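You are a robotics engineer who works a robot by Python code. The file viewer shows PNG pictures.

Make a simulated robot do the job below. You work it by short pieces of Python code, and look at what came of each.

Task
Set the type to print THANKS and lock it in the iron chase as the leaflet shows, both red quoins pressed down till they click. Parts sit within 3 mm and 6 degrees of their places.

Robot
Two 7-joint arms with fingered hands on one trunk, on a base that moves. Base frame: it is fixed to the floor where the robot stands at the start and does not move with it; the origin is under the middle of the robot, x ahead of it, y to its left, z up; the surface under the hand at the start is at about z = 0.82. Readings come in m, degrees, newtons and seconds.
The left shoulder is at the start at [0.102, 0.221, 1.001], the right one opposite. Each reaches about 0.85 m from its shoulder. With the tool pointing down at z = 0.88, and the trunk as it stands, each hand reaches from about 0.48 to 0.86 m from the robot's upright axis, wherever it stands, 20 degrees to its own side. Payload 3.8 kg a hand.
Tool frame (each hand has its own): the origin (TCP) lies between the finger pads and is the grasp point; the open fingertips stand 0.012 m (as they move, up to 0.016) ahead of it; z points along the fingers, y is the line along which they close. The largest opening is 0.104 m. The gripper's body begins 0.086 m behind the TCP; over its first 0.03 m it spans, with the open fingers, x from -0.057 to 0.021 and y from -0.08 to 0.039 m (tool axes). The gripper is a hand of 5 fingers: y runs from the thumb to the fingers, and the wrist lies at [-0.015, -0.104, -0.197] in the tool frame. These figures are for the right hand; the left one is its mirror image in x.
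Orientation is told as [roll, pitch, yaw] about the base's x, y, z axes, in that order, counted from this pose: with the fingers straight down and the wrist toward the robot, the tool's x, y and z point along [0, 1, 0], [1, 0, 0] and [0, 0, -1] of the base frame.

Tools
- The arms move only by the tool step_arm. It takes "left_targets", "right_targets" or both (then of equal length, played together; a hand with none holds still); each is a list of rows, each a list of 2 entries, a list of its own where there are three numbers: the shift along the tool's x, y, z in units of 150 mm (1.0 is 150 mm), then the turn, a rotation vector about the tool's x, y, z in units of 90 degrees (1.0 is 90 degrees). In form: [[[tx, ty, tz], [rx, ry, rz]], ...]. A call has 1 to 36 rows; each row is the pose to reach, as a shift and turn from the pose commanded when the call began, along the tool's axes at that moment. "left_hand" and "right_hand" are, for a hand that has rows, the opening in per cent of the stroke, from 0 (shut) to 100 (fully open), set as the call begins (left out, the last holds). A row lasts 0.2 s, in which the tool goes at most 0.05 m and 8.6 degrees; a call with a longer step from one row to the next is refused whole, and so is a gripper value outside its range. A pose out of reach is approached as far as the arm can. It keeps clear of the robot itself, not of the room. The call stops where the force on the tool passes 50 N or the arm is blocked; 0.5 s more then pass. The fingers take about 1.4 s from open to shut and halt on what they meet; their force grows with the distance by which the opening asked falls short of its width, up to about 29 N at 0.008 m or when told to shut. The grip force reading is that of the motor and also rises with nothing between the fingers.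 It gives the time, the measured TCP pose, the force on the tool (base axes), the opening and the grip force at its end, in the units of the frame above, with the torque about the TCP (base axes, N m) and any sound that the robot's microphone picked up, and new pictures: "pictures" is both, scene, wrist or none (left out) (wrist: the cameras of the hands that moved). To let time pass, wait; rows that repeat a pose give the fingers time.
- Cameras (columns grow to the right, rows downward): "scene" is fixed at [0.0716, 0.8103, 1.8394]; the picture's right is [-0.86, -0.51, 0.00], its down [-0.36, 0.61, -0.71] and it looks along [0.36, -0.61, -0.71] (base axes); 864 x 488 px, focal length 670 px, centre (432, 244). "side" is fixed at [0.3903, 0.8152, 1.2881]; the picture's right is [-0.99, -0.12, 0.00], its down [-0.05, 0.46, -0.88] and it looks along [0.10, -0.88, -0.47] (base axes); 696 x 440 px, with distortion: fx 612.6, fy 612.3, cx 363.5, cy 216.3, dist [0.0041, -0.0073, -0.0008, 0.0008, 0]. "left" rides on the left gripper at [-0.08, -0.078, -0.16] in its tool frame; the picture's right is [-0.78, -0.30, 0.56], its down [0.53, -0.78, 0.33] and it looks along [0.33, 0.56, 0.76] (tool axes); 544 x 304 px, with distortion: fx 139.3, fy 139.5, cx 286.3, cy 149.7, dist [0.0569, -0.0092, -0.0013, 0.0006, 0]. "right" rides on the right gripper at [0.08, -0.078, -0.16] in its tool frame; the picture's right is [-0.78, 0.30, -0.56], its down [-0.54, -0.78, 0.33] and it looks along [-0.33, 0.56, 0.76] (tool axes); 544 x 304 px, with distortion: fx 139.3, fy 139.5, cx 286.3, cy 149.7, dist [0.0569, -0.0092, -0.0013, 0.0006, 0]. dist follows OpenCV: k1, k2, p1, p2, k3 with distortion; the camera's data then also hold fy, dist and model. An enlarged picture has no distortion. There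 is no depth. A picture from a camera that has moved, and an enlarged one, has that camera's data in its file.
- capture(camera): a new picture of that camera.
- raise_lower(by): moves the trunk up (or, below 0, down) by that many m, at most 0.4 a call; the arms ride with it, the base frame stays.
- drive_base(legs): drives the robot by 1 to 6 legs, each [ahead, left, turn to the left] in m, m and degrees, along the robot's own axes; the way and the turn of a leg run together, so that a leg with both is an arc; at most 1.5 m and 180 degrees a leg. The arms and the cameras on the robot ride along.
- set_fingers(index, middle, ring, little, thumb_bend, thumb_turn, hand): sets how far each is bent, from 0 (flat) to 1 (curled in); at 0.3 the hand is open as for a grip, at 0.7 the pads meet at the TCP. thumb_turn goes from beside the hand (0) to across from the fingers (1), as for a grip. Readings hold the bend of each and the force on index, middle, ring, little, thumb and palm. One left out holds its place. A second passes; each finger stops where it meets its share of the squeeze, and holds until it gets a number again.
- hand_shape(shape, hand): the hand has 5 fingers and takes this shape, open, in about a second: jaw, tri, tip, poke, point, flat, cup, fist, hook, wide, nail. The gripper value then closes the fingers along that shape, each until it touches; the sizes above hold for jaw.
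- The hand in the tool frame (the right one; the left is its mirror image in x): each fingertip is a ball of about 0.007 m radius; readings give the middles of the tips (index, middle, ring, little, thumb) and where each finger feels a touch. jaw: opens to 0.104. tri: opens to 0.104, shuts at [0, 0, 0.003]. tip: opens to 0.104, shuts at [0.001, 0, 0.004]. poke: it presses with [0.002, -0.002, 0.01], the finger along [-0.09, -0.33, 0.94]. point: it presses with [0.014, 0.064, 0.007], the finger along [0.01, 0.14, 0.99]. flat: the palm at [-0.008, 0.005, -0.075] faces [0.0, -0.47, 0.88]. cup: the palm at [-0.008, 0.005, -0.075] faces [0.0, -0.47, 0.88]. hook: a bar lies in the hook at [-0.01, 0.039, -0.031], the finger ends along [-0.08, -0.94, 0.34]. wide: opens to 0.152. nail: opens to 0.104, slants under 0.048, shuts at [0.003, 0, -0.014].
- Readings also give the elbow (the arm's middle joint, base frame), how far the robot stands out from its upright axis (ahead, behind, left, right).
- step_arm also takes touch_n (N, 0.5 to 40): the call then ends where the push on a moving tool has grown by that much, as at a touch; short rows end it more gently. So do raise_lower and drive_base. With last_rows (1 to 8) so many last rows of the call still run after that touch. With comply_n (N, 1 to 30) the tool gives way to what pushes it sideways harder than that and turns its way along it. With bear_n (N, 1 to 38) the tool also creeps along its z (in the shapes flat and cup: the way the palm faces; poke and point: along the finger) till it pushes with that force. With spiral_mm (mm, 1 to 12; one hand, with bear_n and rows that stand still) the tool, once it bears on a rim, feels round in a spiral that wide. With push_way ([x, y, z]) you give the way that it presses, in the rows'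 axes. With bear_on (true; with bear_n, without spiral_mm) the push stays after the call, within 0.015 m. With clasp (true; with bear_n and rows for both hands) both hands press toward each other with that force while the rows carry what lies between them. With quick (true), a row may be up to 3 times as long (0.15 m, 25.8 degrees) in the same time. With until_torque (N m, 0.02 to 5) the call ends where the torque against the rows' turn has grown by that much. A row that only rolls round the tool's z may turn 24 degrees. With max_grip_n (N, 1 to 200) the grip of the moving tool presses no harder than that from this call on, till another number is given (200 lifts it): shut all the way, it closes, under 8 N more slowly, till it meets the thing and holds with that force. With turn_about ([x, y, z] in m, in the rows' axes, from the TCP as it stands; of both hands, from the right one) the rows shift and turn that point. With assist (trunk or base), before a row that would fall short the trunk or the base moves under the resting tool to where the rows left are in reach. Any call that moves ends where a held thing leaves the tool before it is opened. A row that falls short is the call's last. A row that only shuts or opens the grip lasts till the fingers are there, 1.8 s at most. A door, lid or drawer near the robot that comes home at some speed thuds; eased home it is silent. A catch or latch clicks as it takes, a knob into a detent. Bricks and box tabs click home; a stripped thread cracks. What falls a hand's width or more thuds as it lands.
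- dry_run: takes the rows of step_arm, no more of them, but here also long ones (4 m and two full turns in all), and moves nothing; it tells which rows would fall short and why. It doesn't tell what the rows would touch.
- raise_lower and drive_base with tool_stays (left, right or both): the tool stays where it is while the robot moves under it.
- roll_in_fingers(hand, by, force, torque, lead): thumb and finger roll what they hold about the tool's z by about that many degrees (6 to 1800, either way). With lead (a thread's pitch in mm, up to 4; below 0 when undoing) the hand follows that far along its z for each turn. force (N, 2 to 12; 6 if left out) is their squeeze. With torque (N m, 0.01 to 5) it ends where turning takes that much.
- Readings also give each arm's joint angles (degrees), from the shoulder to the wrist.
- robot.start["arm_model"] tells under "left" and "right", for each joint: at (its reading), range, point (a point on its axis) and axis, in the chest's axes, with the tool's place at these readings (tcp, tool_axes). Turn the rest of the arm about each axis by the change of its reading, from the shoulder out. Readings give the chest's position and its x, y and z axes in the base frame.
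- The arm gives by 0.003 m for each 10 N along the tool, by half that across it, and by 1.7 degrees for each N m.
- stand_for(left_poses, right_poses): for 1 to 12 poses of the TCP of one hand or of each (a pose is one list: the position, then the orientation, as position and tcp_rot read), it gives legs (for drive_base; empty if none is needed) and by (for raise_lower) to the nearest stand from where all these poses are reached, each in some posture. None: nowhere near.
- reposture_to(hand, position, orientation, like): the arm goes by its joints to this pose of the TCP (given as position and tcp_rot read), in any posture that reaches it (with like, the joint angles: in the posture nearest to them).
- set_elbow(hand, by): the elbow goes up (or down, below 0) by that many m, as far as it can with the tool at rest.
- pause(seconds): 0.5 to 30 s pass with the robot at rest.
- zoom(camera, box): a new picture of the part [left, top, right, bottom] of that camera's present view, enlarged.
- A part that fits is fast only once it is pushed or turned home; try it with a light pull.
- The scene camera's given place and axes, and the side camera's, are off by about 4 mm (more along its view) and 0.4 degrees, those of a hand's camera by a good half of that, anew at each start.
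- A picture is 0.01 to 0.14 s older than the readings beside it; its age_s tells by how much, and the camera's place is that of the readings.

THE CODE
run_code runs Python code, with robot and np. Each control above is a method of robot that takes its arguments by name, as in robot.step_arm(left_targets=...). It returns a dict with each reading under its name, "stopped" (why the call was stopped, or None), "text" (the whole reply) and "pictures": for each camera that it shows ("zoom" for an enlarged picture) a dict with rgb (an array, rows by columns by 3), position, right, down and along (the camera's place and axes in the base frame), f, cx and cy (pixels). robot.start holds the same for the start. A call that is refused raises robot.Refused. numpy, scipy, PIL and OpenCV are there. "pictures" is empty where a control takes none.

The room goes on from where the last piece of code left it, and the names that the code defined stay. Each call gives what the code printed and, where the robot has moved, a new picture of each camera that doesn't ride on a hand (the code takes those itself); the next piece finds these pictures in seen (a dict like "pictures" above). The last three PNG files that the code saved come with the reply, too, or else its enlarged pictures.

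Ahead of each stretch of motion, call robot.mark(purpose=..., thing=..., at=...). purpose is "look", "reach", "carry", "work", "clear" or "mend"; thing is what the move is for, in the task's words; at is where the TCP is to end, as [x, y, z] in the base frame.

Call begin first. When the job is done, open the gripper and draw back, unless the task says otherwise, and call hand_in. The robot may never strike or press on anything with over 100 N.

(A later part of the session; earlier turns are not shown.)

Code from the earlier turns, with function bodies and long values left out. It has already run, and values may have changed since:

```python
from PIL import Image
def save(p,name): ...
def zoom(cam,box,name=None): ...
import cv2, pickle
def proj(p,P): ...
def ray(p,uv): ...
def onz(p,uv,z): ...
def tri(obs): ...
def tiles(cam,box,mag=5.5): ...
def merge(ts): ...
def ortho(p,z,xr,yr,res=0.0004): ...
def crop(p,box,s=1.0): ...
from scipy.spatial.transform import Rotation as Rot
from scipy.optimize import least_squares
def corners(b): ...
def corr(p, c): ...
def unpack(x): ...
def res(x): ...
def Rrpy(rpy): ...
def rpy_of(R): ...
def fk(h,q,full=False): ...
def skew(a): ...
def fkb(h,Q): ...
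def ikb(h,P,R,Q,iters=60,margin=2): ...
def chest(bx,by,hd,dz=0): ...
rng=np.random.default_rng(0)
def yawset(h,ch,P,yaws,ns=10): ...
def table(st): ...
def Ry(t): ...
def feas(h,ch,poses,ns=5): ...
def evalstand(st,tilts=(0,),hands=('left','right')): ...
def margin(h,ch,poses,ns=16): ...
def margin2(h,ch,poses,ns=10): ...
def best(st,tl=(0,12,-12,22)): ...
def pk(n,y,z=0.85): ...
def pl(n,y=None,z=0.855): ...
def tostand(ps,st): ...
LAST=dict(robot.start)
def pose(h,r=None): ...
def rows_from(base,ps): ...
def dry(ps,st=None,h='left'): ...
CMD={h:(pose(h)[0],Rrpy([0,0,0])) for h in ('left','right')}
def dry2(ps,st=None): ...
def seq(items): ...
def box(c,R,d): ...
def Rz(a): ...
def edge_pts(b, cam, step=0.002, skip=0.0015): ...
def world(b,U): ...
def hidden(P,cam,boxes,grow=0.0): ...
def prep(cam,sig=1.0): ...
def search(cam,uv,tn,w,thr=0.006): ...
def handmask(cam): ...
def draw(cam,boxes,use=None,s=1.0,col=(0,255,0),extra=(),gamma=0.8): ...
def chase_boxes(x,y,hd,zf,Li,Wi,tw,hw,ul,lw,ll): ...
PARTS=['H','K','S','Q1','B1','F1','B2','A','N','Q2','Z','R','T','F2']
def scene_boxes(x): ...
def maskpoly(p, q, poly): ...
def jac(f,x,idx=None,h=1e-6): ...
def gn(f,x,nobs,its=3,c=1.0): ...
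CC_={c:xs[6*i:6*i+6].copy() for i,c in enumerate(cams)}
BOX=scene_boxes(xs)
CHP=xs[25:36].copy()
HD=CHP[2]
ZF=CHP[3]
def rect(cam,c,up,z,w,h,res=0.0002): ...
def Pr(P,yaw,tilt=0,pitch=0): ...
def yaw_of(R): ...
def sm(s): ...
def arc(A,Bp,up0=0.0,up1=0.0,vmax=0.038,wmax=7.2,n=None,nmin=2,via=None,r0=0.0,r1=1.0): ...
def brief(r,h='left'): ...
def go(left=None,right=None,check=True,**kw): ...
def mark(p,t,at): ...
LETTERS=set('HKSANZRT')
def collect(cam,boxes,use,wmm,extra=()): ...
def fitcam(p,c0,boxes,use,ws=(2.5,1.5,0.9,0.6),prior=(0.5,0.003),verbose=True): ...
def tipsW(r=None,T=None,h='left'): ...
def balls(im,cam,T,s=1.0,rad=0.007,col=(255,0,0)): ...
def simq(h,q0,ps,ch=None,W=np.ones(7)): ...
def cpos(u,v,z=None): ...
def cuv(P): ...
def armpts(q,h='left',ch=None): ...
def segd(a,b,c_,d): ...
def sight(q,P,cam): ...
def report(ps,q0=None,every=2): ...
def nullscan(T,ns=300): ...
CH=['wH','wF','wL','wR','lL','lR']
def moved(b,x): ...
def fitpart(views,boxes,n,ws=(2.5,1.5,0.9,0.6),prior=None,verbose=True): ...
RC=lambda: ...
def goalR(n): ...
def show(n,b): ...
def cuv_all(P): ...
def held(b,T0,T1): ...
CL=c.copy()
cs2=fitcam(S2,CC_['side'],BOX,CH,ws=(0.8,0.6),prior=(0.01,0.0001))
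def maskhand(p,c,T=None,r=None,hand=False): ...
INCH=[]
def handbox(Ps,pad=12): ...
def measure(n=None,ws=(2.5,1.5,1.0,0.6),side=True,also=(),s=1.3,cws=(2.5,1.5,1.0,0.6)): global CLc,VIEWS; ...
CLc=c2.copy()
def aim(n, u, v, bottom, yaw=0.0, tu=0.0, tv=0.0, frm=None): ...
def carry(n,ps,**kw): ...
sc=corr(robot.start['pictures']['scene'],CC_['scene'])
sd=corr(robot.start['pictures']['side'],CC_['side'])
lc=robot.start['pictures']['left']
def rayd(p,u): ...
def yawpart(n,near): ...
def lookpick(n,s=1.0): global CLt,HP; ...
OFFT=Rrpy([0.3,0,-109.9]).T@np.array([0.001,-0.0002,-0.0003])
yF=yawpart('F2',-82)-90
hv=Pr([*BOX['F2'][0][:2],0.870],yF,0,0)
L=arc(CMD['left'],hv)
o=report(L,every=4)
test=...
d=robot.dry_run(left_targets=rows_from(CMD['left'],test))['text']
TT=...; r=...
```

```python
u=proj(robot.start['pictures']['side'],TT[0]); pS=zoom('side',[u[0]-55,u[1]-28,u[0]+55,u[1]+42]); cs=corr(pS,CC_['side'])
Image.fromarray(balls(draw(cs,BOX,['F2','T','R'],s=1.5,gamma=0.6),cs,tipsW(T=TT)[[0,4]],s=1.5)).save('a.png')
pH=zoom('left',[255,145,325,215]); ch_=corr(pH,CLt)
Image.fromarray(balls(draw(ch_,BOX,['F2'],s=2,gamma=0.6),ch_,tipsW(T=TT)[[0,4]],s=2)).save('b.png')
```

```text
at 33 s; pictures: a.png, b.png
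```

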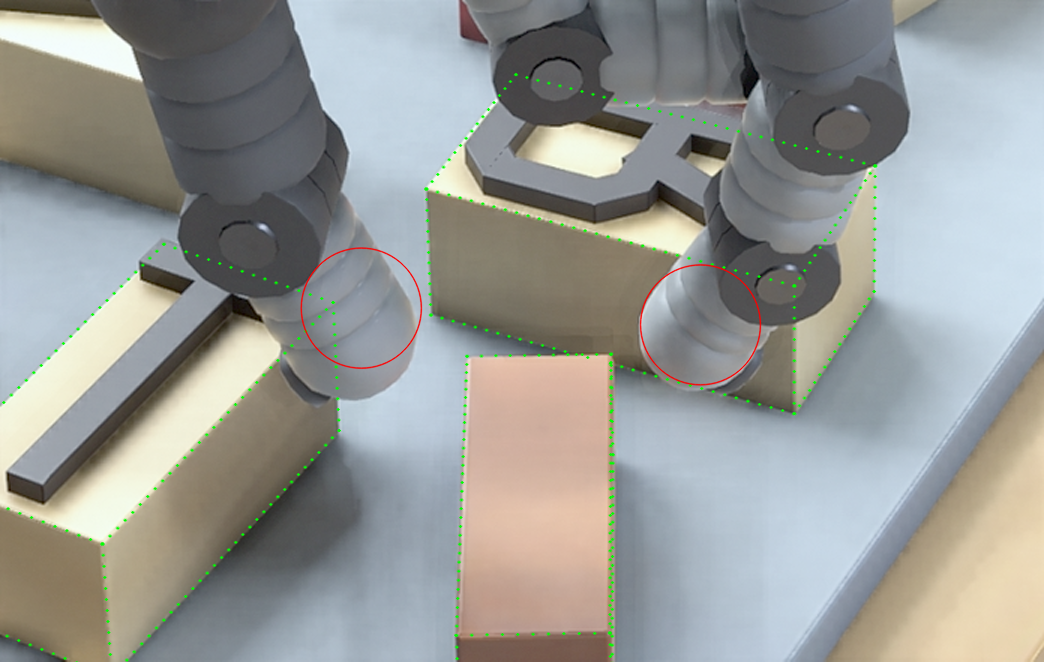

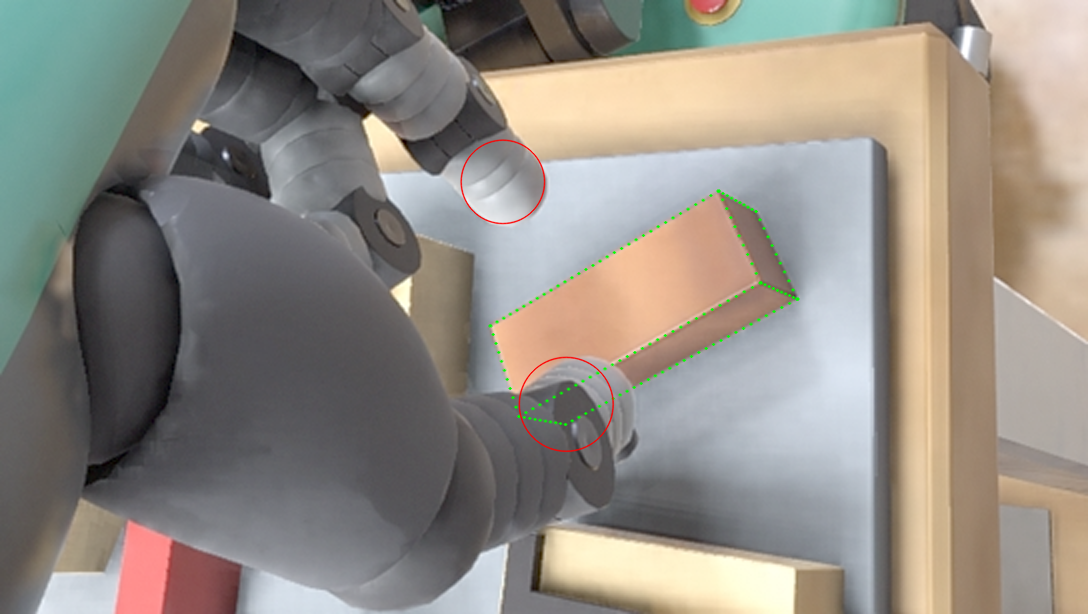

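```python
Xt,e1=tri([(cs,(350/1.5,336/1.5)),(ch_,(586/2,407/2))]); Xi,e2=tri([(cs,(699/1.5,330/1.5)),(ch_,(505/2,182/2))])
print(Xt,e1,Xi,e2); print('tool frame thumb',TT[1].T@(Xt-TT[0]),'index',TT[1].T@(Xi-TT[0]))
print('mid-bar',((Xt+Xi)/2-BOX['F2'][0])*1000)
```

```text
[0.4983 0.2865 0.8664] [0.1, 0.1] [0.4582 0.2804 0.8659] [0.0, 0.0]
tool frame thumb [-0.0019 -0.0214  0.0048] index [-0.0012  0.0192  0.0052]
mid-bar [ 0.8602 -0.722  30.3697]
at 33 s; pictures: none, as the robot has not moved
```

```python
g=(CMD['left'][0]+[-0.0009,0.0007,-0.0255],CMD['left'][1])
mark('reach','short bar for the left end',g[0])
r=go(arc(CMD['left'],g,n=4))
r=go([g],left_hand=0,max_grip_n=7)
if 0.011<r['left_opening']<0.021:
    t=aim('F2',-101.0,5.0,24); print(t[0],rpy_of(t[1]))
    L=arc(CMD['left'],t,0.085,0.055); o=report(L,every=3)
```

```text
t 34.1 stopped None | pos [0.4773 0.2831 0.8431] rot [0.2, 0.0, -172.3] | err mm [ 0.8 -1.8 -1.4] deg [-0.2  -0.03  0.26]
  F [-0.1, 0.1, -0.9] M [0.01, -0.01, 0.0] open 0.0268 grip 0.0 ff [0.0, 0.1, 0.0, 0.1, 0.1, 0.0]
  tips [[-0.0011, 0.0193, 0.0045], [0.0094, -0.0042, -0.0475], [0.0244, -0.0078, -0.0549], [0.0359, -0.0077, -0.0624], [-0.0001, -0.0202, 0.0021]] q [129.1, 52.6, -112.0, 88.2, 127.5, -112.6, -135.7] elbow [0.2942, 0.4349, 1.064]
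  > left joints allow a turn about the tool's z of: [40.0, -300.0]
t 35.4 stopped None | pos [0.4774 0.2831 0.8434] rot [0.2, 0.1, -172.3] | err mm [ 0.9 -1.8 -1.1] deg [-0.19 -0.13  0.26]
  F [-0.2, -0.1, 0.8] M [-0.01, -0.03, 0.0] open 0.0156 grip 7.0 ff [5.5, 0.0, 0.0, 0.0, 5.5, 0.0]
  tips [[-0.0018, 0.0139, 0.0041], [0.0098, -0.0032, -0.0512], [0.0248, -0.0073, -0.0597], [0.0358, -0.0078, -0.0664], [0.0, -0.0155, 0.0026]] q [129.1, 52.6, -112.0, 88.2, 127.5, -112.6, -135.7] elbow [0.2896, 0.4368, 1.0624]
  > left_touch: [[-0.0011, 0.0091, 0.0047], -, -, -, [0.0002, -0.0092, 0.0027]]
  > left joints allow a turn about the tool's z of: [40.0, -300.0]
[ 0.401  -0.1221  0.8685] [   0.       0.    -104.283]
0 [0.476 0.285 0.85 ] -173 elbow [0.291 0.437 1.066] q [ 130.   53. -112.   88.  128. -113. -135.] err 0.0
3 [0.466 0.227 0.899] -163 elbow [0.296 0.426 1.085] q [ 134.   50. -109.   91.  138. -110. -118.] err 0.0
6 [0.446 0.123 0.912] -145 elbow [0.31  0.404 1.101] q [ 136.   44. -107.   97.  146.  -93.  -94.] err 0.0
9 [0.427 0.018 0.912] -128 elbow [0.327 0.369 1.121] q [ 138.   36. -107.  102.  148.  -72.  -72.] err 0.0
12 [ 0.408 -0.086  0.9  ] -110 elbow [0.34 0.31 1.15] q [ 142.   23. -110.  105.  147.  -51.  -49.] err 0.0
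15 [ 0.401 -0.122  0.868] -104 elbow [0.347 0.278 1.155] q [ 142.   16. -113.  105.  144.  -41.  -42.] err 0.0
sight side/scene 0.04 0.037
at 35 s; pictures: scene, side
```

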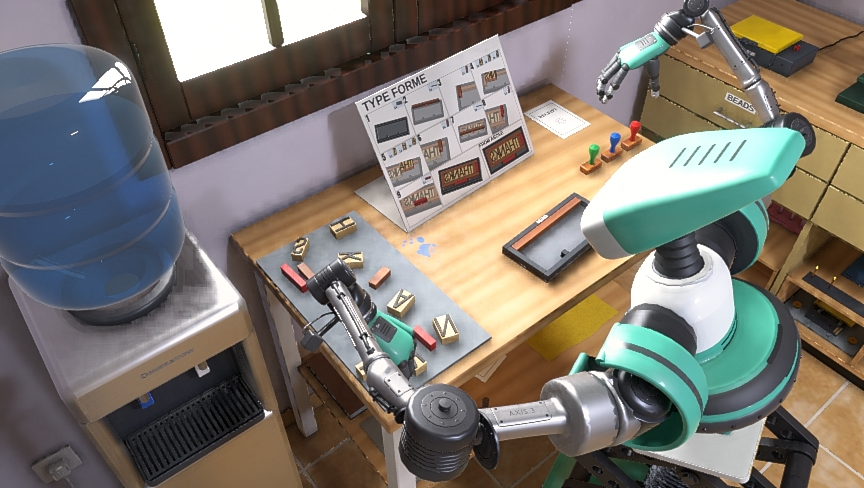

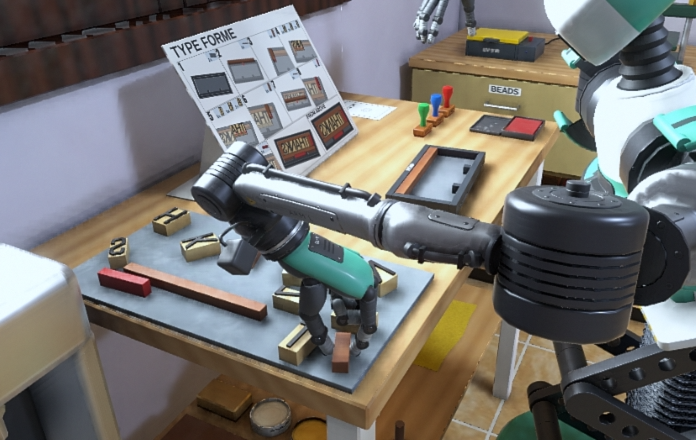

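```python
t=aim('F2',-101.0,5.0,22)
L=arc(CMD['left'],t,0.11,0.055); print([p[0].round(3) for p in L[:4]])
mark('carry','short bar for the left end',t[0])
r=carry('F2',L)
measure('F2',ws=(4,3,2,1.2,0.7),cws=(3.5,2.5,1.5,1,0.6))
```

```text
[array([0.476, 0.285, 0.851]), array([0.476, 0.283, 0.869]), array([0.473, 0.267, 0.894]), array([0.467, 0.235, 0.91 ])]
t 39.1 stopped None | pos [ 0.3996 -0.1217  0.866 ] rot [-0.3, 0.0, -104.1] | err mm [-1.4  0.4 -0.5] deg [0.07 0.29 0.18]
  F [0.2, 0.5, 0.9] M [-0.06, 0.01, -0.01] open 0.0156 grip 7.2 ff [6.3, 0.1, 0.1, 0.1, 6.3, 0.0]
  tips [[-0.0018, 0.0139, 0.0041], [0.008, -0.0018, -0.0589], [0.0251, -0.0052, -0.0648], [0.0373, -0.0049, -0.0713], [-0.0011, -0.0141, 0.0038]] q [137.5, 18.9, -107.0, 105.8, 135.4, -44.3, -34.9] elbow [0.3593, 0.2882, 1.1284]
  > left_touch: [[-0.0011, 0.0091, 0.0038], -, -, -, [-0.0021, -0.0089, 0.0033]]
  > left joints allow a turn about the tool's z of: [150.0, -40.0]
cam fit: n 491 inl 0.81 med mm 0.089 rot [-0.19  0.03 -0.11] sh [-0.01 -3.28 -1.19]
F2 fit n [60, 78] inl 0.8 med 0.094 sd [0.65 0.36 0.4  0.09 0.16 0.15]
F2 u -100.55 v 2.25 bottom 23.32 | turn about u,v,z [-1.    0.87 -0.2 ] | base u -109.54..-91.80 v -23.11..27.35 z 22.8..23.9
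at 39 s; pictures: scene, side, a.png, b.png
```

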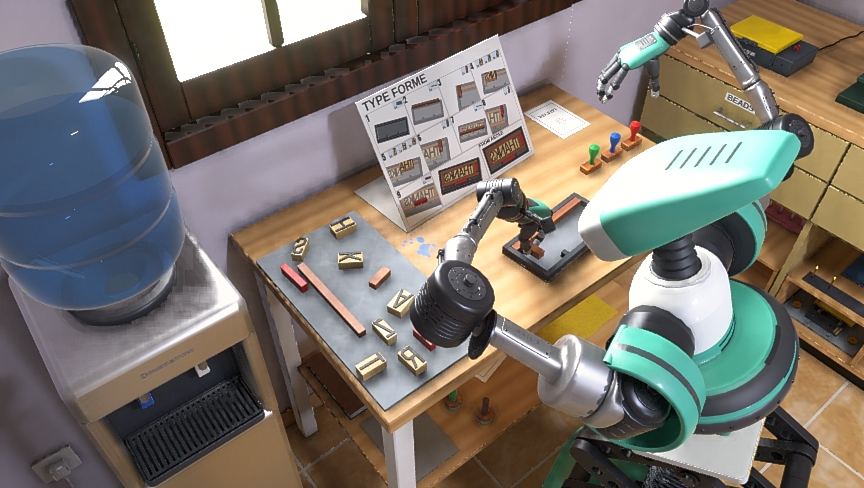

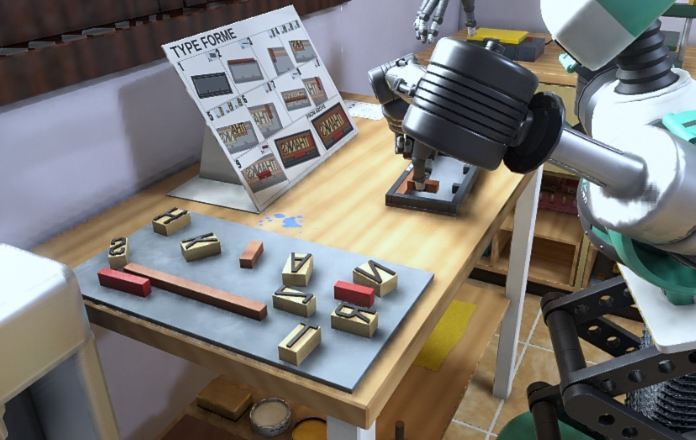

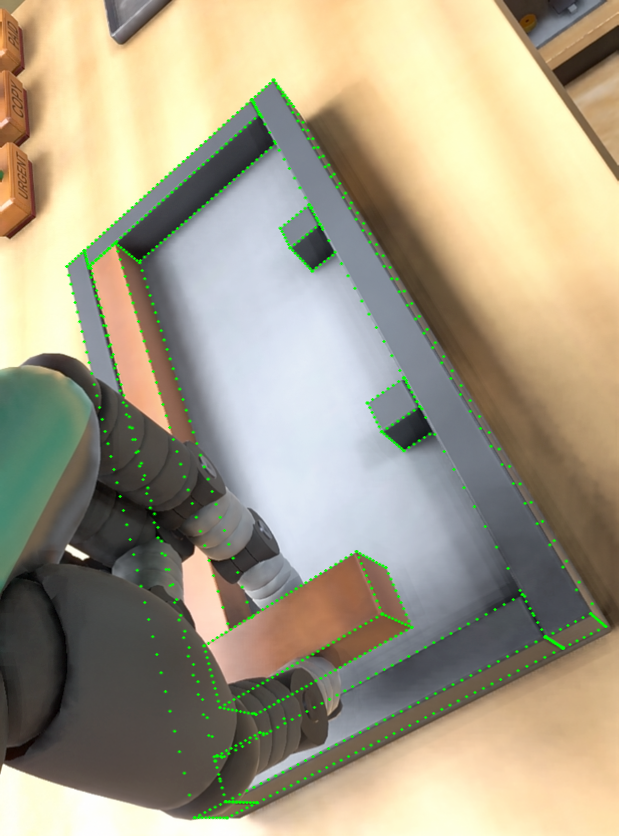

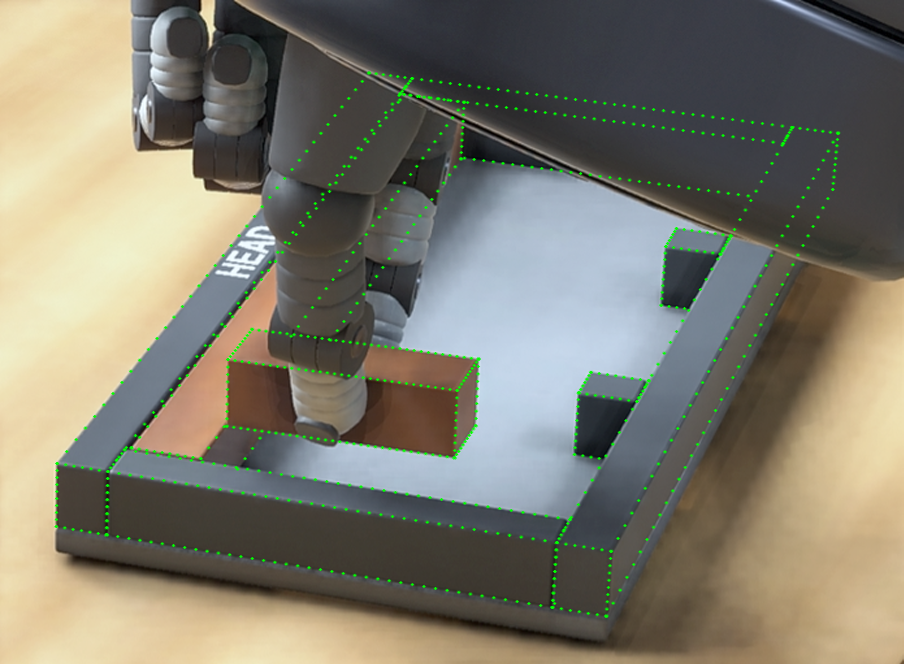

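```python
ps=[aim('F2',-101.2,3.8,20.5),aim('F2',-101.8,5.0,16),aim('F2',-101.9,5.3,13),aim('F2',-102.9,7.0,11.8),aim('F2',-103.4,8.0,11.3)]
mark('carry','short bar for the left end',ps[-1][0])
r=carry('F2',ps,touch_n=3)
measure('F2',also=['B2'])
```

```text
t 40.6 stopped stopped in row 5 (left hand): the force on the tool changed by as much as was asked; the commanded pose now lies on the row's line, as far along as the tool got | pos [ 0.4036 -0.1201  0.8559] rot [0.9, -1.0, -104.0] | err mm [-3.6  0.5  1.4] deg [-0.1   0.13  0.09]
  F [-0.2, 1.5, 0.7] M [0.04, -0.03, -0.01] open 0.016 grip 6.9 ff [6.3, 0.0, 0.1, 0.0, 7.7, 0.0]
  tips [[-0.0018, 0.0139, 0.0041], [0.008, -0.0018, -0.0589], [0.0251, -0.0052, -0.0648], [0.0373, -0.0049, -0.0713], [-0.0011, -0.0141, 0.0019]] q [135.9, 19.4, -108.3, 106.6, 133.6, -41.5, -35.8] elbow [0.3596, 0.2953, 1.1225]
  > left_touch: [[-0.0012, 0.0094, 0.0039], -, -, -, [-0.0017, -0.0091, 0.0043]]
  > left joints allow a turn about the tool's z of: [150.0, -40.0]
  > stopped in row 5 (left hand): the force on the tool changed by as much as was asked; the commanded pose now lies on the row's line, as far along as the tool got
cam fit: n 405 inl 0.6 med mm 0.135 rot [ 0.03 -0.12 -0.1 ] sh [ 0.54 -2.29 -0.14]
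F2 fit n [30, 66] inl 0.71 med 0.089 sd [0.78 0.45 0.87 0.12 0.37 0.22]
F2 u -105.55 v 4.94 bottom 14.73 | turn about u,v,z [-0.36  0.44 -0.31] | base u -114.53..-96.69 v -20.36..30.14 z 14.5..15.0
B2 fit n [77, 25] inl 0.9 med 0.083 sd [0.07 0.11 0.07 0.11 0.62 0.29]
B2 u 0.18 v 40.02 bottom -0.01 | turn about u,v,z [-0.04 -0.03 -0.1 ] | base u -111.46..111.83 v 31.95..48.08 z -0.1..0.1
at 41 s; pictures: scene, side, a.png, b.png
```

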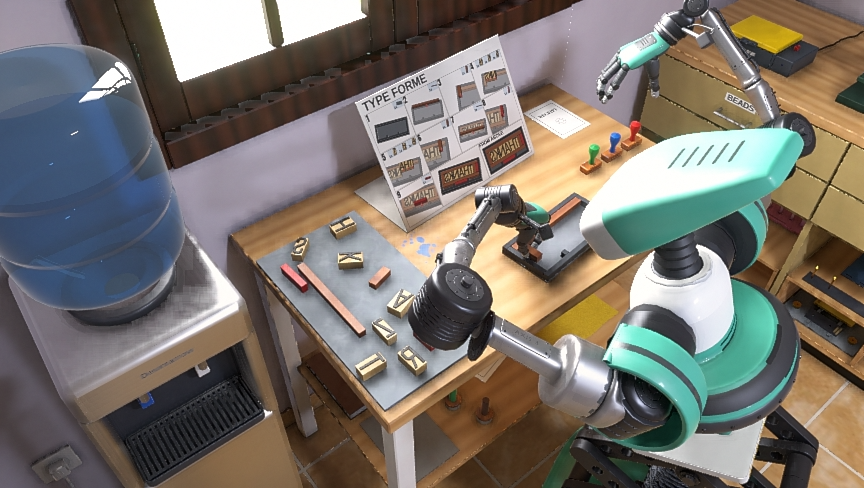

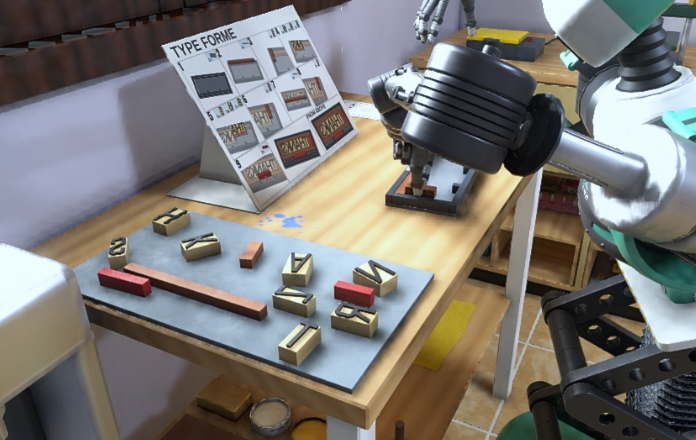

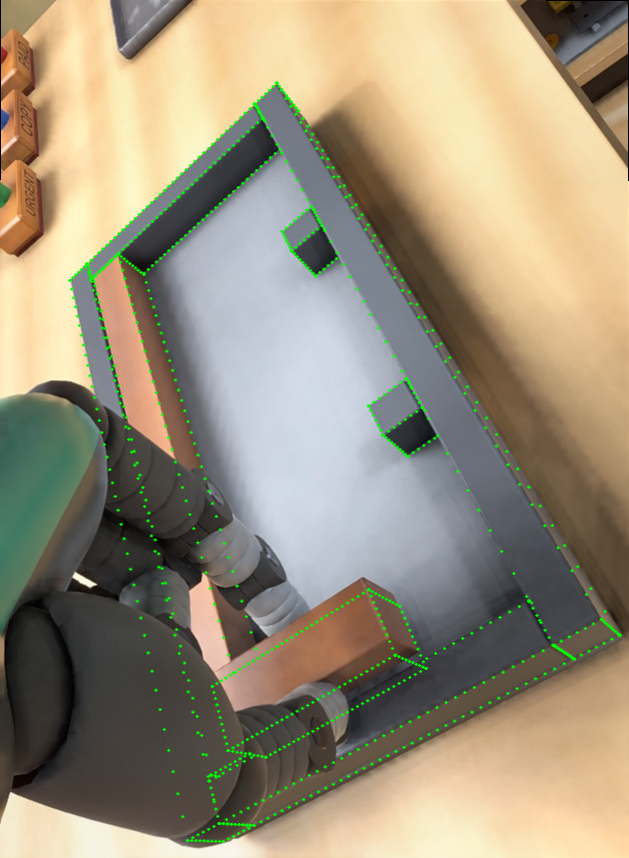

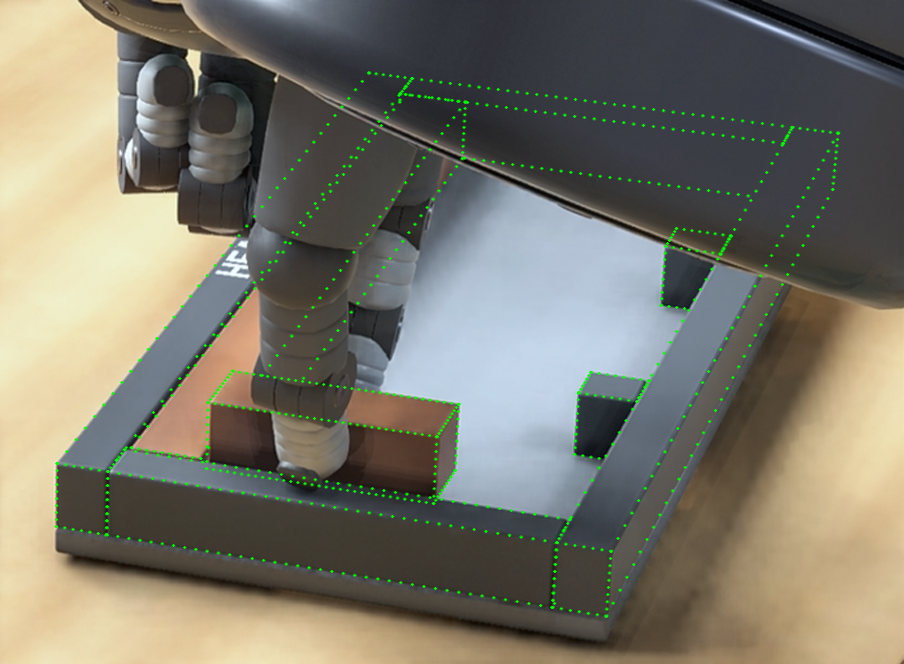

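```python
def camT(cam): return (np.array(cam['position']),np.array([cam['right'],cam['down'],cam['along']]).T)
bs={k:BOX[k] for k in CH+INCH+['F2']}
raw=merge(tiles('left',handbox([cpos(u,v,z) for u in (-125,0,125) for v in (-60,60) for z in (ZF+0.01,ZF+0.04)],4),5.5)); prep(raw); maskhand(raw,CL,hand=True)
bs['F2']=box(cpos(-102,5.0,ZF+0.013+0.0078),Rz(HD),BOX['F2'][2])
for c0 in (CL,CLc,CL+[0,0,0,-0.0015,-0.001,0]):
    cf=fitcam(raw,c0,bs,CH+INCH,ws=(2,1.5,1,0.6,0.6))
VIEWS[0]=corr(raw,cf); CLc=cf
bs['F2']=BOX['F2']=fitpart(VIEWS,bs,'F2',ws=(2,1.5,1,0.6)); show('F2',BOX['F2'])
for v,nm in zip(VIEWS,'ab'): Image.fromarray(draw(v,bs,s=1.3)).save(nm+'.png')
```

```text
cam fit: n 507 inl 0.7 med mm 0.106 rot [-0.14  0.03 -0.08] sh [-0.1  -2.82 -1.9 ]
cam fit: n 480 inl 0.66 med mm 0.116 rot [-0.01 -0.11 -0.07] sh [ 0.44 -2.46 -0.32]
cam fit: n 479 inl 0.66 med mm 0.112 rot [-0.05 -0.09 -0.07] sh [ 0.34 -2.65 -0.52]
F2 fit n [59, 59] inl 0.82 med 0.068 sd [0.62 0.4  0.42 0.09 0.18 0.19]
F2 u -100.45 v 5.99 bottom 12.32 | turn about u,v,z [0.03 0.27 0.72] | base u -109.59..-91.39 v -19.32..31.30 z 12.3..12.4
at 41 s; pictures: a.png, b.png
```

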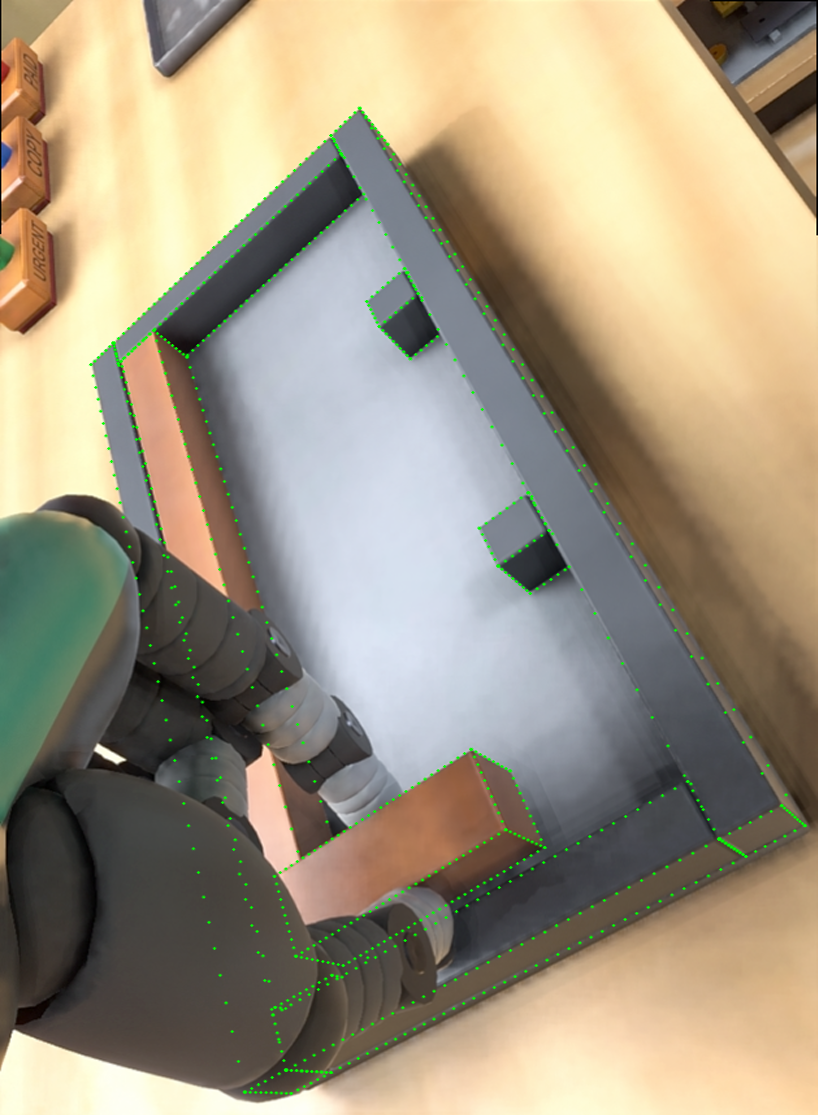

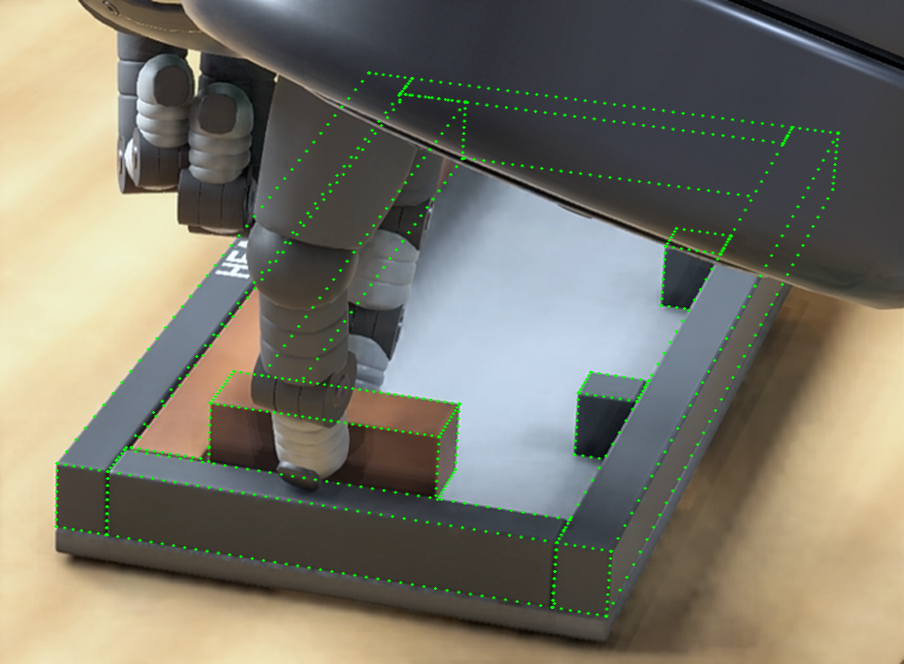

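```python
def sync(h='left',K=10):
    S=[];Rv=[];Y=[]
    for k in range(K):
        s=rng.uniform(-0.1,0.1,3); s[2]=-abs(s[2]); rv=rng.uniform(-0.7,0.7,3)
        d=robot.dry_run(**{h+'_targets':[[list(map(float,s/0.15)),list(map(float,rv/(np.pi/2)))]]})
        S.append(s);Rv.append(Rot.from_rotvec(rv).as_matrix());Y.append(d[h+' fingertips at the last pose, as now bent (base frame)'])
    S,Rv,Y=np.array(S),np.array(Rv),np.array(Y); P0,Rb=CMD[h]; t0=np.array(LAST[h+'_fingertips'])
    def f(x):
        t=t0+x[6:].reshape(5,3); R=Rot.from_rotvec(x[:3]).as_matrix()@Rb
        return np.r_[(P0+x[3:6]+(S[:,None]+np.einsum('kij,nj->kni',Rv,t))@R.T-Y).ravel()/0.0003,x[6:]/0.001]
    o=least_squares(f,np.zeros(21),x_scale=0.001); x=o.x
    print('sync: shift',(x[3:6]*1000).round(2),'turn',np.degrees(x[:3]).round(2),'rms',np.sqrt((o.fun[:K*15]**2).mean()).round(2),'tip dev',np.abs(x[6:]).max().round(4))
    return (P0+x[3:6],Rot.from_rotvec(x[:3]).as_matrix()@Rb)
Tn=sync(); print(Tn[0],pose('left')[0],[p[0] for p in ps])
```

```text
sync: shift [-3.64 -0.93  1.16] turn [0.01 0.03 0.04] rms 0.85 tip dev 0.0008
[ 0.4035 -0.1215  0.8556] [ 0.4036 -0.1201  0.8559] [array([ 0.4025, -0.1217,  0.8637]), array([ 0.4039, -0.1214,  0.8592]), array([ 0.4042, -0.1214,  0.8562]), array([ 0.4061, -0.1208,  0.855 ]), array([ 0.4072, -0.1206,  0.8545])]
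at 41 s; pictures: scene, side
```

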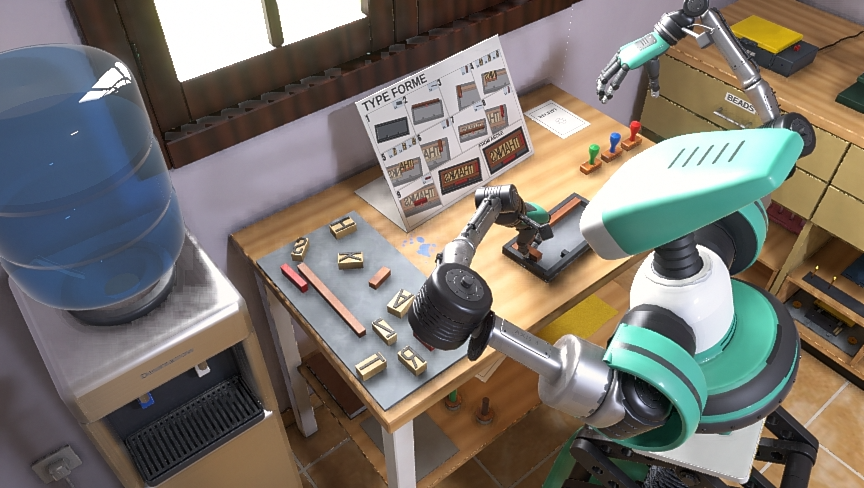

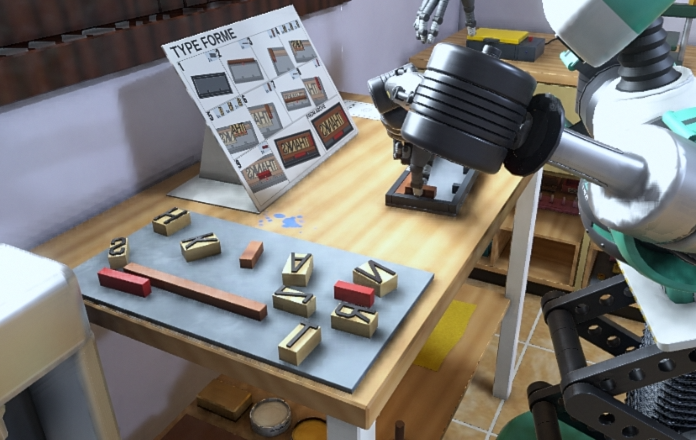

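```python
CMD['left']=Tn
def measure(n=None,ws=(2.0,1.5,1.0,0.6),side=True,also=(),s=1.3,cws=(2.0,1.5,1.0,0.6,0.6),track=True,scene=False):
    global VIEWS,CLc,INH
    Hh=merge(tiles('left',handbox([cpos(u,v,z) for u in (-125,0,125) for v in (-60,60) for z in (ZF+0.01,ZF+0.04)],4),5.5)); prep(Hh); maskhand(Hh,CL,hand=True)
    bs={k:BOX[k] for k in CH+INCH+([n] if n else [])}
    ref=CH+[k for k in INCH if k not in also]; best=None
    for c0 in (CLm,CLc):
        cf=fitcam(Hh,c0,bs,ref,ws=cws,verbose=False); E=collect(corr(Hh,cf),bs,ref,0.6); cam=corr(Hh,cf)
        sc_=sum((np.abs(((proj(cam,world(bs[e[0]],e[1]))-e[2])*e[3]).sum(1))*e[4]<0.2).sum() for e in E)
        if best is None or sc_>best[0]: best=(sc_,cf)
    CLc=best[1]; print('cam inliers',best[0],'rot',np.degrees(CLc[:3]).round(2),'sh',(CLc[3:]*1000).round(2)); VIEWS=[corr(Hh,CLc)]
    if n and track and INH and INH[0]==n: bs[n]=BOX[n]=held(INH[2],INH[1],camT(VIEWS[0])); show(n+' (as held before)' if False else n,BOX[n])
    if side:
        Ss=merge(tiles('side',[378,135,494,220],6)); prep(Ss); maskhand(Ss,cs2); maskarm(Ss,cs2); VIEWS.append(corr(Ss,cs2))
    if scene:
        Sc=merge(tiles('scene',[495,185,615,290],6)); prep(Sc); maskhand(Sc,CC_['scene']); maskarm(Sc,CC_['scene']); VIEWS.append(corr(Sc,CC_['scene']))
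    for k in ([n] if n else [])+list(also):
        bs[k]=BOX[k]=fitpart(VIEWS,bs,k,ws=ws,prior=[0.05,0.05,0.1,0.003,0.003,0.002] if k==n else [0.002,0.002,0.05,0.003,0.003,0.0003]); show(k,BOX[k])
    if n: INH=(n,camT(VIEWS[0]),BOX[n])
    for v,nm in zip(VIEWS,'abc'): Image.fromarray(draw(v,bs,s=s if nm!='a' else 1.0)).save(nm+'.png')
def maskarm(p,c):
    cam=corr(p,c); a=armpts(LAST['left_joint angles']); m=p['_m'].astype(np.uint8); P,R=pose('left')
    for A,Bq,r0,r1 in ((a[1],a[3],0.05,0.045),(a[3],a[3],0.072,0.072),(a[3],a[4],0.04,0.04),(a[4],a[5],0.036,0.028),(a[5],a[6],0.045,0.04),(a[6],P+R@[0.015,0.02,-0.09],0.04,0.038)):
        for s in np.linspace(0,1,20):
            X=A+(Bq-A)*s; d=(X-cam['position'])@cam['along']; u=proj(cam,X); cv2.circle(m,(int(u[0]),int(u[1])),int((r0+(r1-r0)*s)*cam['f']/d),1,-1)
    p['_m']=m.astype(bool)
CLm=np.r_[np.radians([-0.24,0.03,-0.08]),0.0007,-0.0028,-0.0016]
INH=('F2',camT(VIEWS[0]),BOX['F2'])
def carry(n,ps,**kw):
    T0=CMD['left']; r=go(ps,**kw)
    if r is not None:
        if r['stopped']: CMD['left']=sync()
        BOX[n]=held(BOX[n],T0,CMD['left'])
    return r
ps=[aim('F2',-101.8,6.8,13.0),aim('F2',-103.6,7.8,12.9)]
mark('carry','short bar for the left end',ps[-1][0])
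r=carry('F2',ps)
measure('F2',also=['B2'])
```

```text
t 41.4 stopped None | pos [ 0.4053 -0.119   0.8573] rot [1.0, -1.0, -104.6] | err mm [-0.8 -0.1  1.1] deg [ 0.13 -0.1   0.17]
  F [-0.3, -1.0, 0.4] M [-0.04, 0.04, 0.02] open 0.0159 grip 6.4 ff [6.3, 0.1, 0.0, 0.1, 5.4, 0.0]
  tips [[-0.0018, 0.0139, 0.0041], [0.008, -0.0018, -0.0589], [0.0251, -0.0052, -0.0648], [0.0373, -0.0049, -0.0713], [-0.0004, -0.014, 0.0031]] q [135.4, 19.8, -107.9, 106.2, 133.8, -42.3, -36.8] elbow [0.3617, 0.2939, 1.1242]
  > left_touch: [[-0.0007, 0.0089, 0.0043], -, -, -, [-0.0016, -0.0093, 0.0032]]
  > left joints allow a turn about the tool's z of: [150.0, -40.0]
cam inliers 279 rot [-0.32 -0.    0.03] sh [ 0.45 -3.25 -2.46]
F2 u -103.75 v 7.33 bottom 14.37 | turn about u,v,z [0.03 0.44 0.3 ] | base u -112.73..-94.89 v -17.91..32.58 z 14.3..14.4
F2 fit n [60, 57] inl 0.56 med 0.156 sd [0.85 0.52 0.42 0.12 0.24 0.29]
F2 u -104.15 v 7.10 bottom 15.04 | turn about u,v,z [ 0.05 -0.45  0.32] | base u -113.01..-95.16 v -18.15..32.35 z 15.0..15.1
B2 fit n [76, 21] inl 0.92 med 0.051 sd [0.07 0.11 0.07 0.11 0.62 0.29]
B2 u 0.14 v 40.69 bottom -0.00 | turn about u,v,z [-0.06 -0.04 -0.18] | base u -111.51..111.81 v 32.47..48.90 z -0.1..0.1
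at 41 s; pictures: scene, side, a.png, b.png
```

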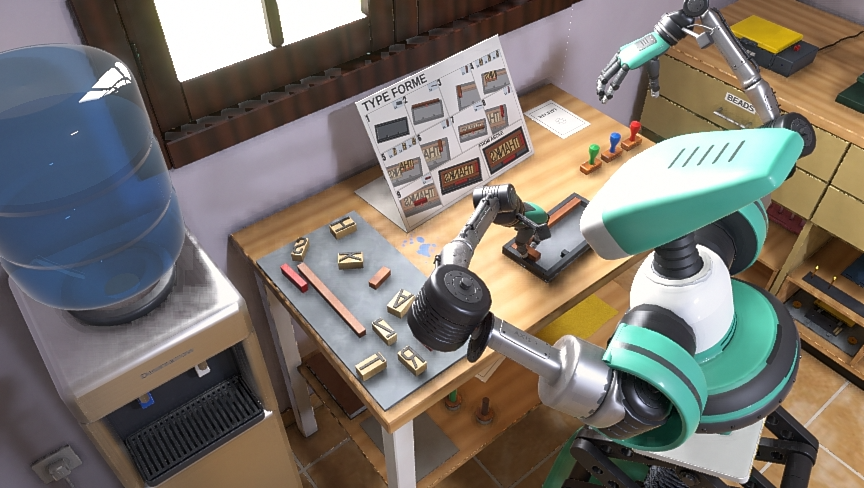

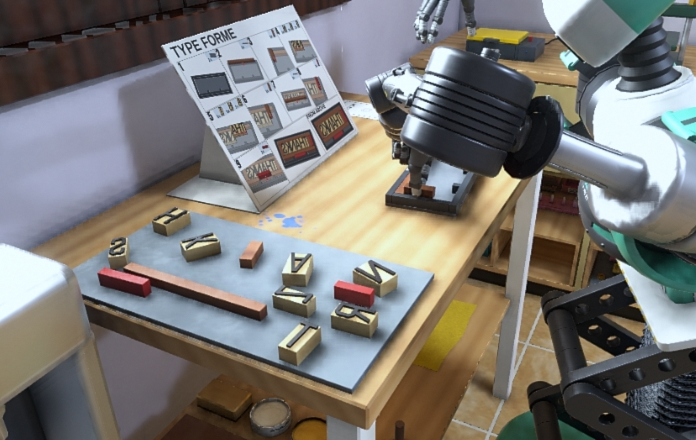

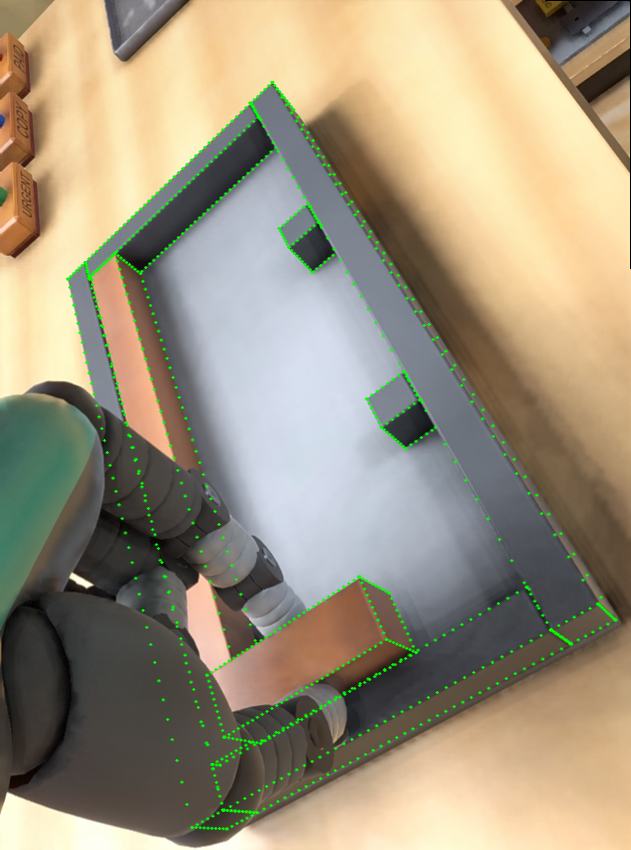

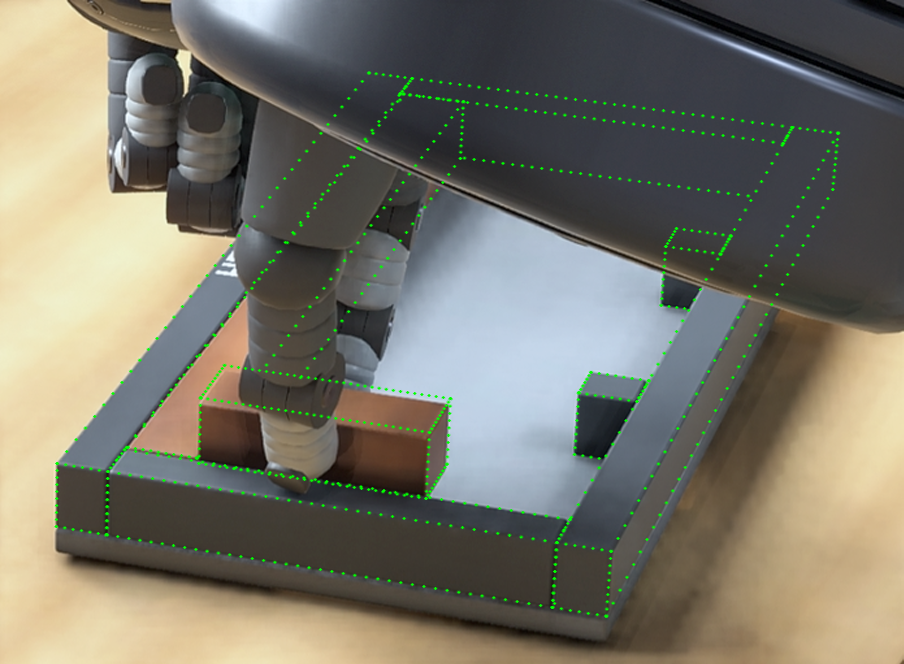

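```python
from scipy.spatial import cKDTree
BOX['plate']=box([*CHP[:2],ZF-0.003],RC(),[0.2483,0.1216,0.006]); CH=['wH','wF','wL','wR','lL','lR','plate']
def collect(cam,boxes,use,wmm,extra=()):
    M=handmask(cam); H,W=M.shape; occ={}
    for k,b in boxes.items():
        if k in LETTERS: occ[k+'r']=box(b[0]+b[1][:,2]*(b[2][2]/2+0.0016),b[1],[b[2][0]-0.003,b[2][1]-0.001,0.0032])
    allp=[];alls=[]
    for n,b in boxes.items():
        oth=[boxes[k] for k in boxes if k!=n]+list(occ.values())
        for j,(U,ax,(v1,v2)) in enumerate(edge_pts(b,cam)):
            P=world(b,U); dep=(P-cam['position'])@cam['along']
            if dep.min()<0.03: continue
            vis=~hidden(P,cam,oth,-0.0002)
            if not vis.any(): continue
            U,P=U[vis],P[vis]; uv=proj(cam,P); tn=proj(cam,P+b[1][:,ax]*0.001)-uv; tn/=np.linalg.norm(tn,axis=1)[:,None]
            alls.append((n,U,uv,tn,dep.mean(),0<min(v1,v2)<0.07))
    UVa=np.concatenate([a[2] for a in alls]); TN=np.concatenate([a[3] for a in alls]); ID=np.concatenate([np.full(len(a[2]),i) for i,a in enumerate(alls)]); tree=cKDTree(UVa)
    out=[]
    for i,(n,U,uv,tn,dep,graz) in enumerate(alls):
        if n not in use or graz: continue
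        k=dep/cam['f']*1000; w=max(2.0,wmm/k)
        q,nr,ok,g=search(cam,uv,tn,w)
        ok&=~M[np.clip(uv[:,1].astype(int),0,H-1),np.clip(uv[:,0].astype(int),0,W-1)]
        for j,nb in enumerate(tree.query_ball_point(uv,4.0/k)):
            nb=np.array(nb,int); nb=nb[(ID[nb]!=i)&(np.abs(TN[nb]@tn[j])>0.95)]
            if len(nb):
                d=np.abs((UVa[nb]-uv[j])@nr[j])*k; own=np.array([alls[t][0]==n or (alls[t][0] in CH and n in CH) for t in ID[nb]])
                if ((d<1.5)&((d>0.35)|~own)).any(): ok[j]=False
        if ok.sum(): out.append((n,U[ok],q[ok],nr[ok],k))
    return out
INH=None; BOX['F2']=box(cpos(-103.3,7.3,ZF+0.0137+0.0078),Rz(HD),BOX['F2'][2])
measure('F2',ws=(1.5,1.0,0.6,0.6),scene=True,also=['B2'])
```

```text
cam inliers 314 rot [-0.26  0.04  0.03] sh [ 0.33 -3.01 -2.31]
F2 fit n [49, 48, 46] inl 0.85 med 0.066 sd [0.62 0.39 0.37 0.09 0.21 0.21]
F2 u -103.29 v 7.60 bottom 13.17 | turn about u,v,z [-0.52 -0.78 -0.21] | base u -112.06..-94.30 v -17.70..32.76 z 12.8..13.5
B2 fit n [56, 1, 58] inl 0.87 med 0.101 sd [0.11 0.11 0.09 0.15 0.53 0.29]
B2 u 0.22 v 40.61 bottom 0.03 | turn about u,v,z [-0.09 -0.04 -0.27] | base u -111.44..111.89 v 32.21..48.97 z -0.1..0.1
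at 41 s; pictures: a.png, b.png, c.png
```

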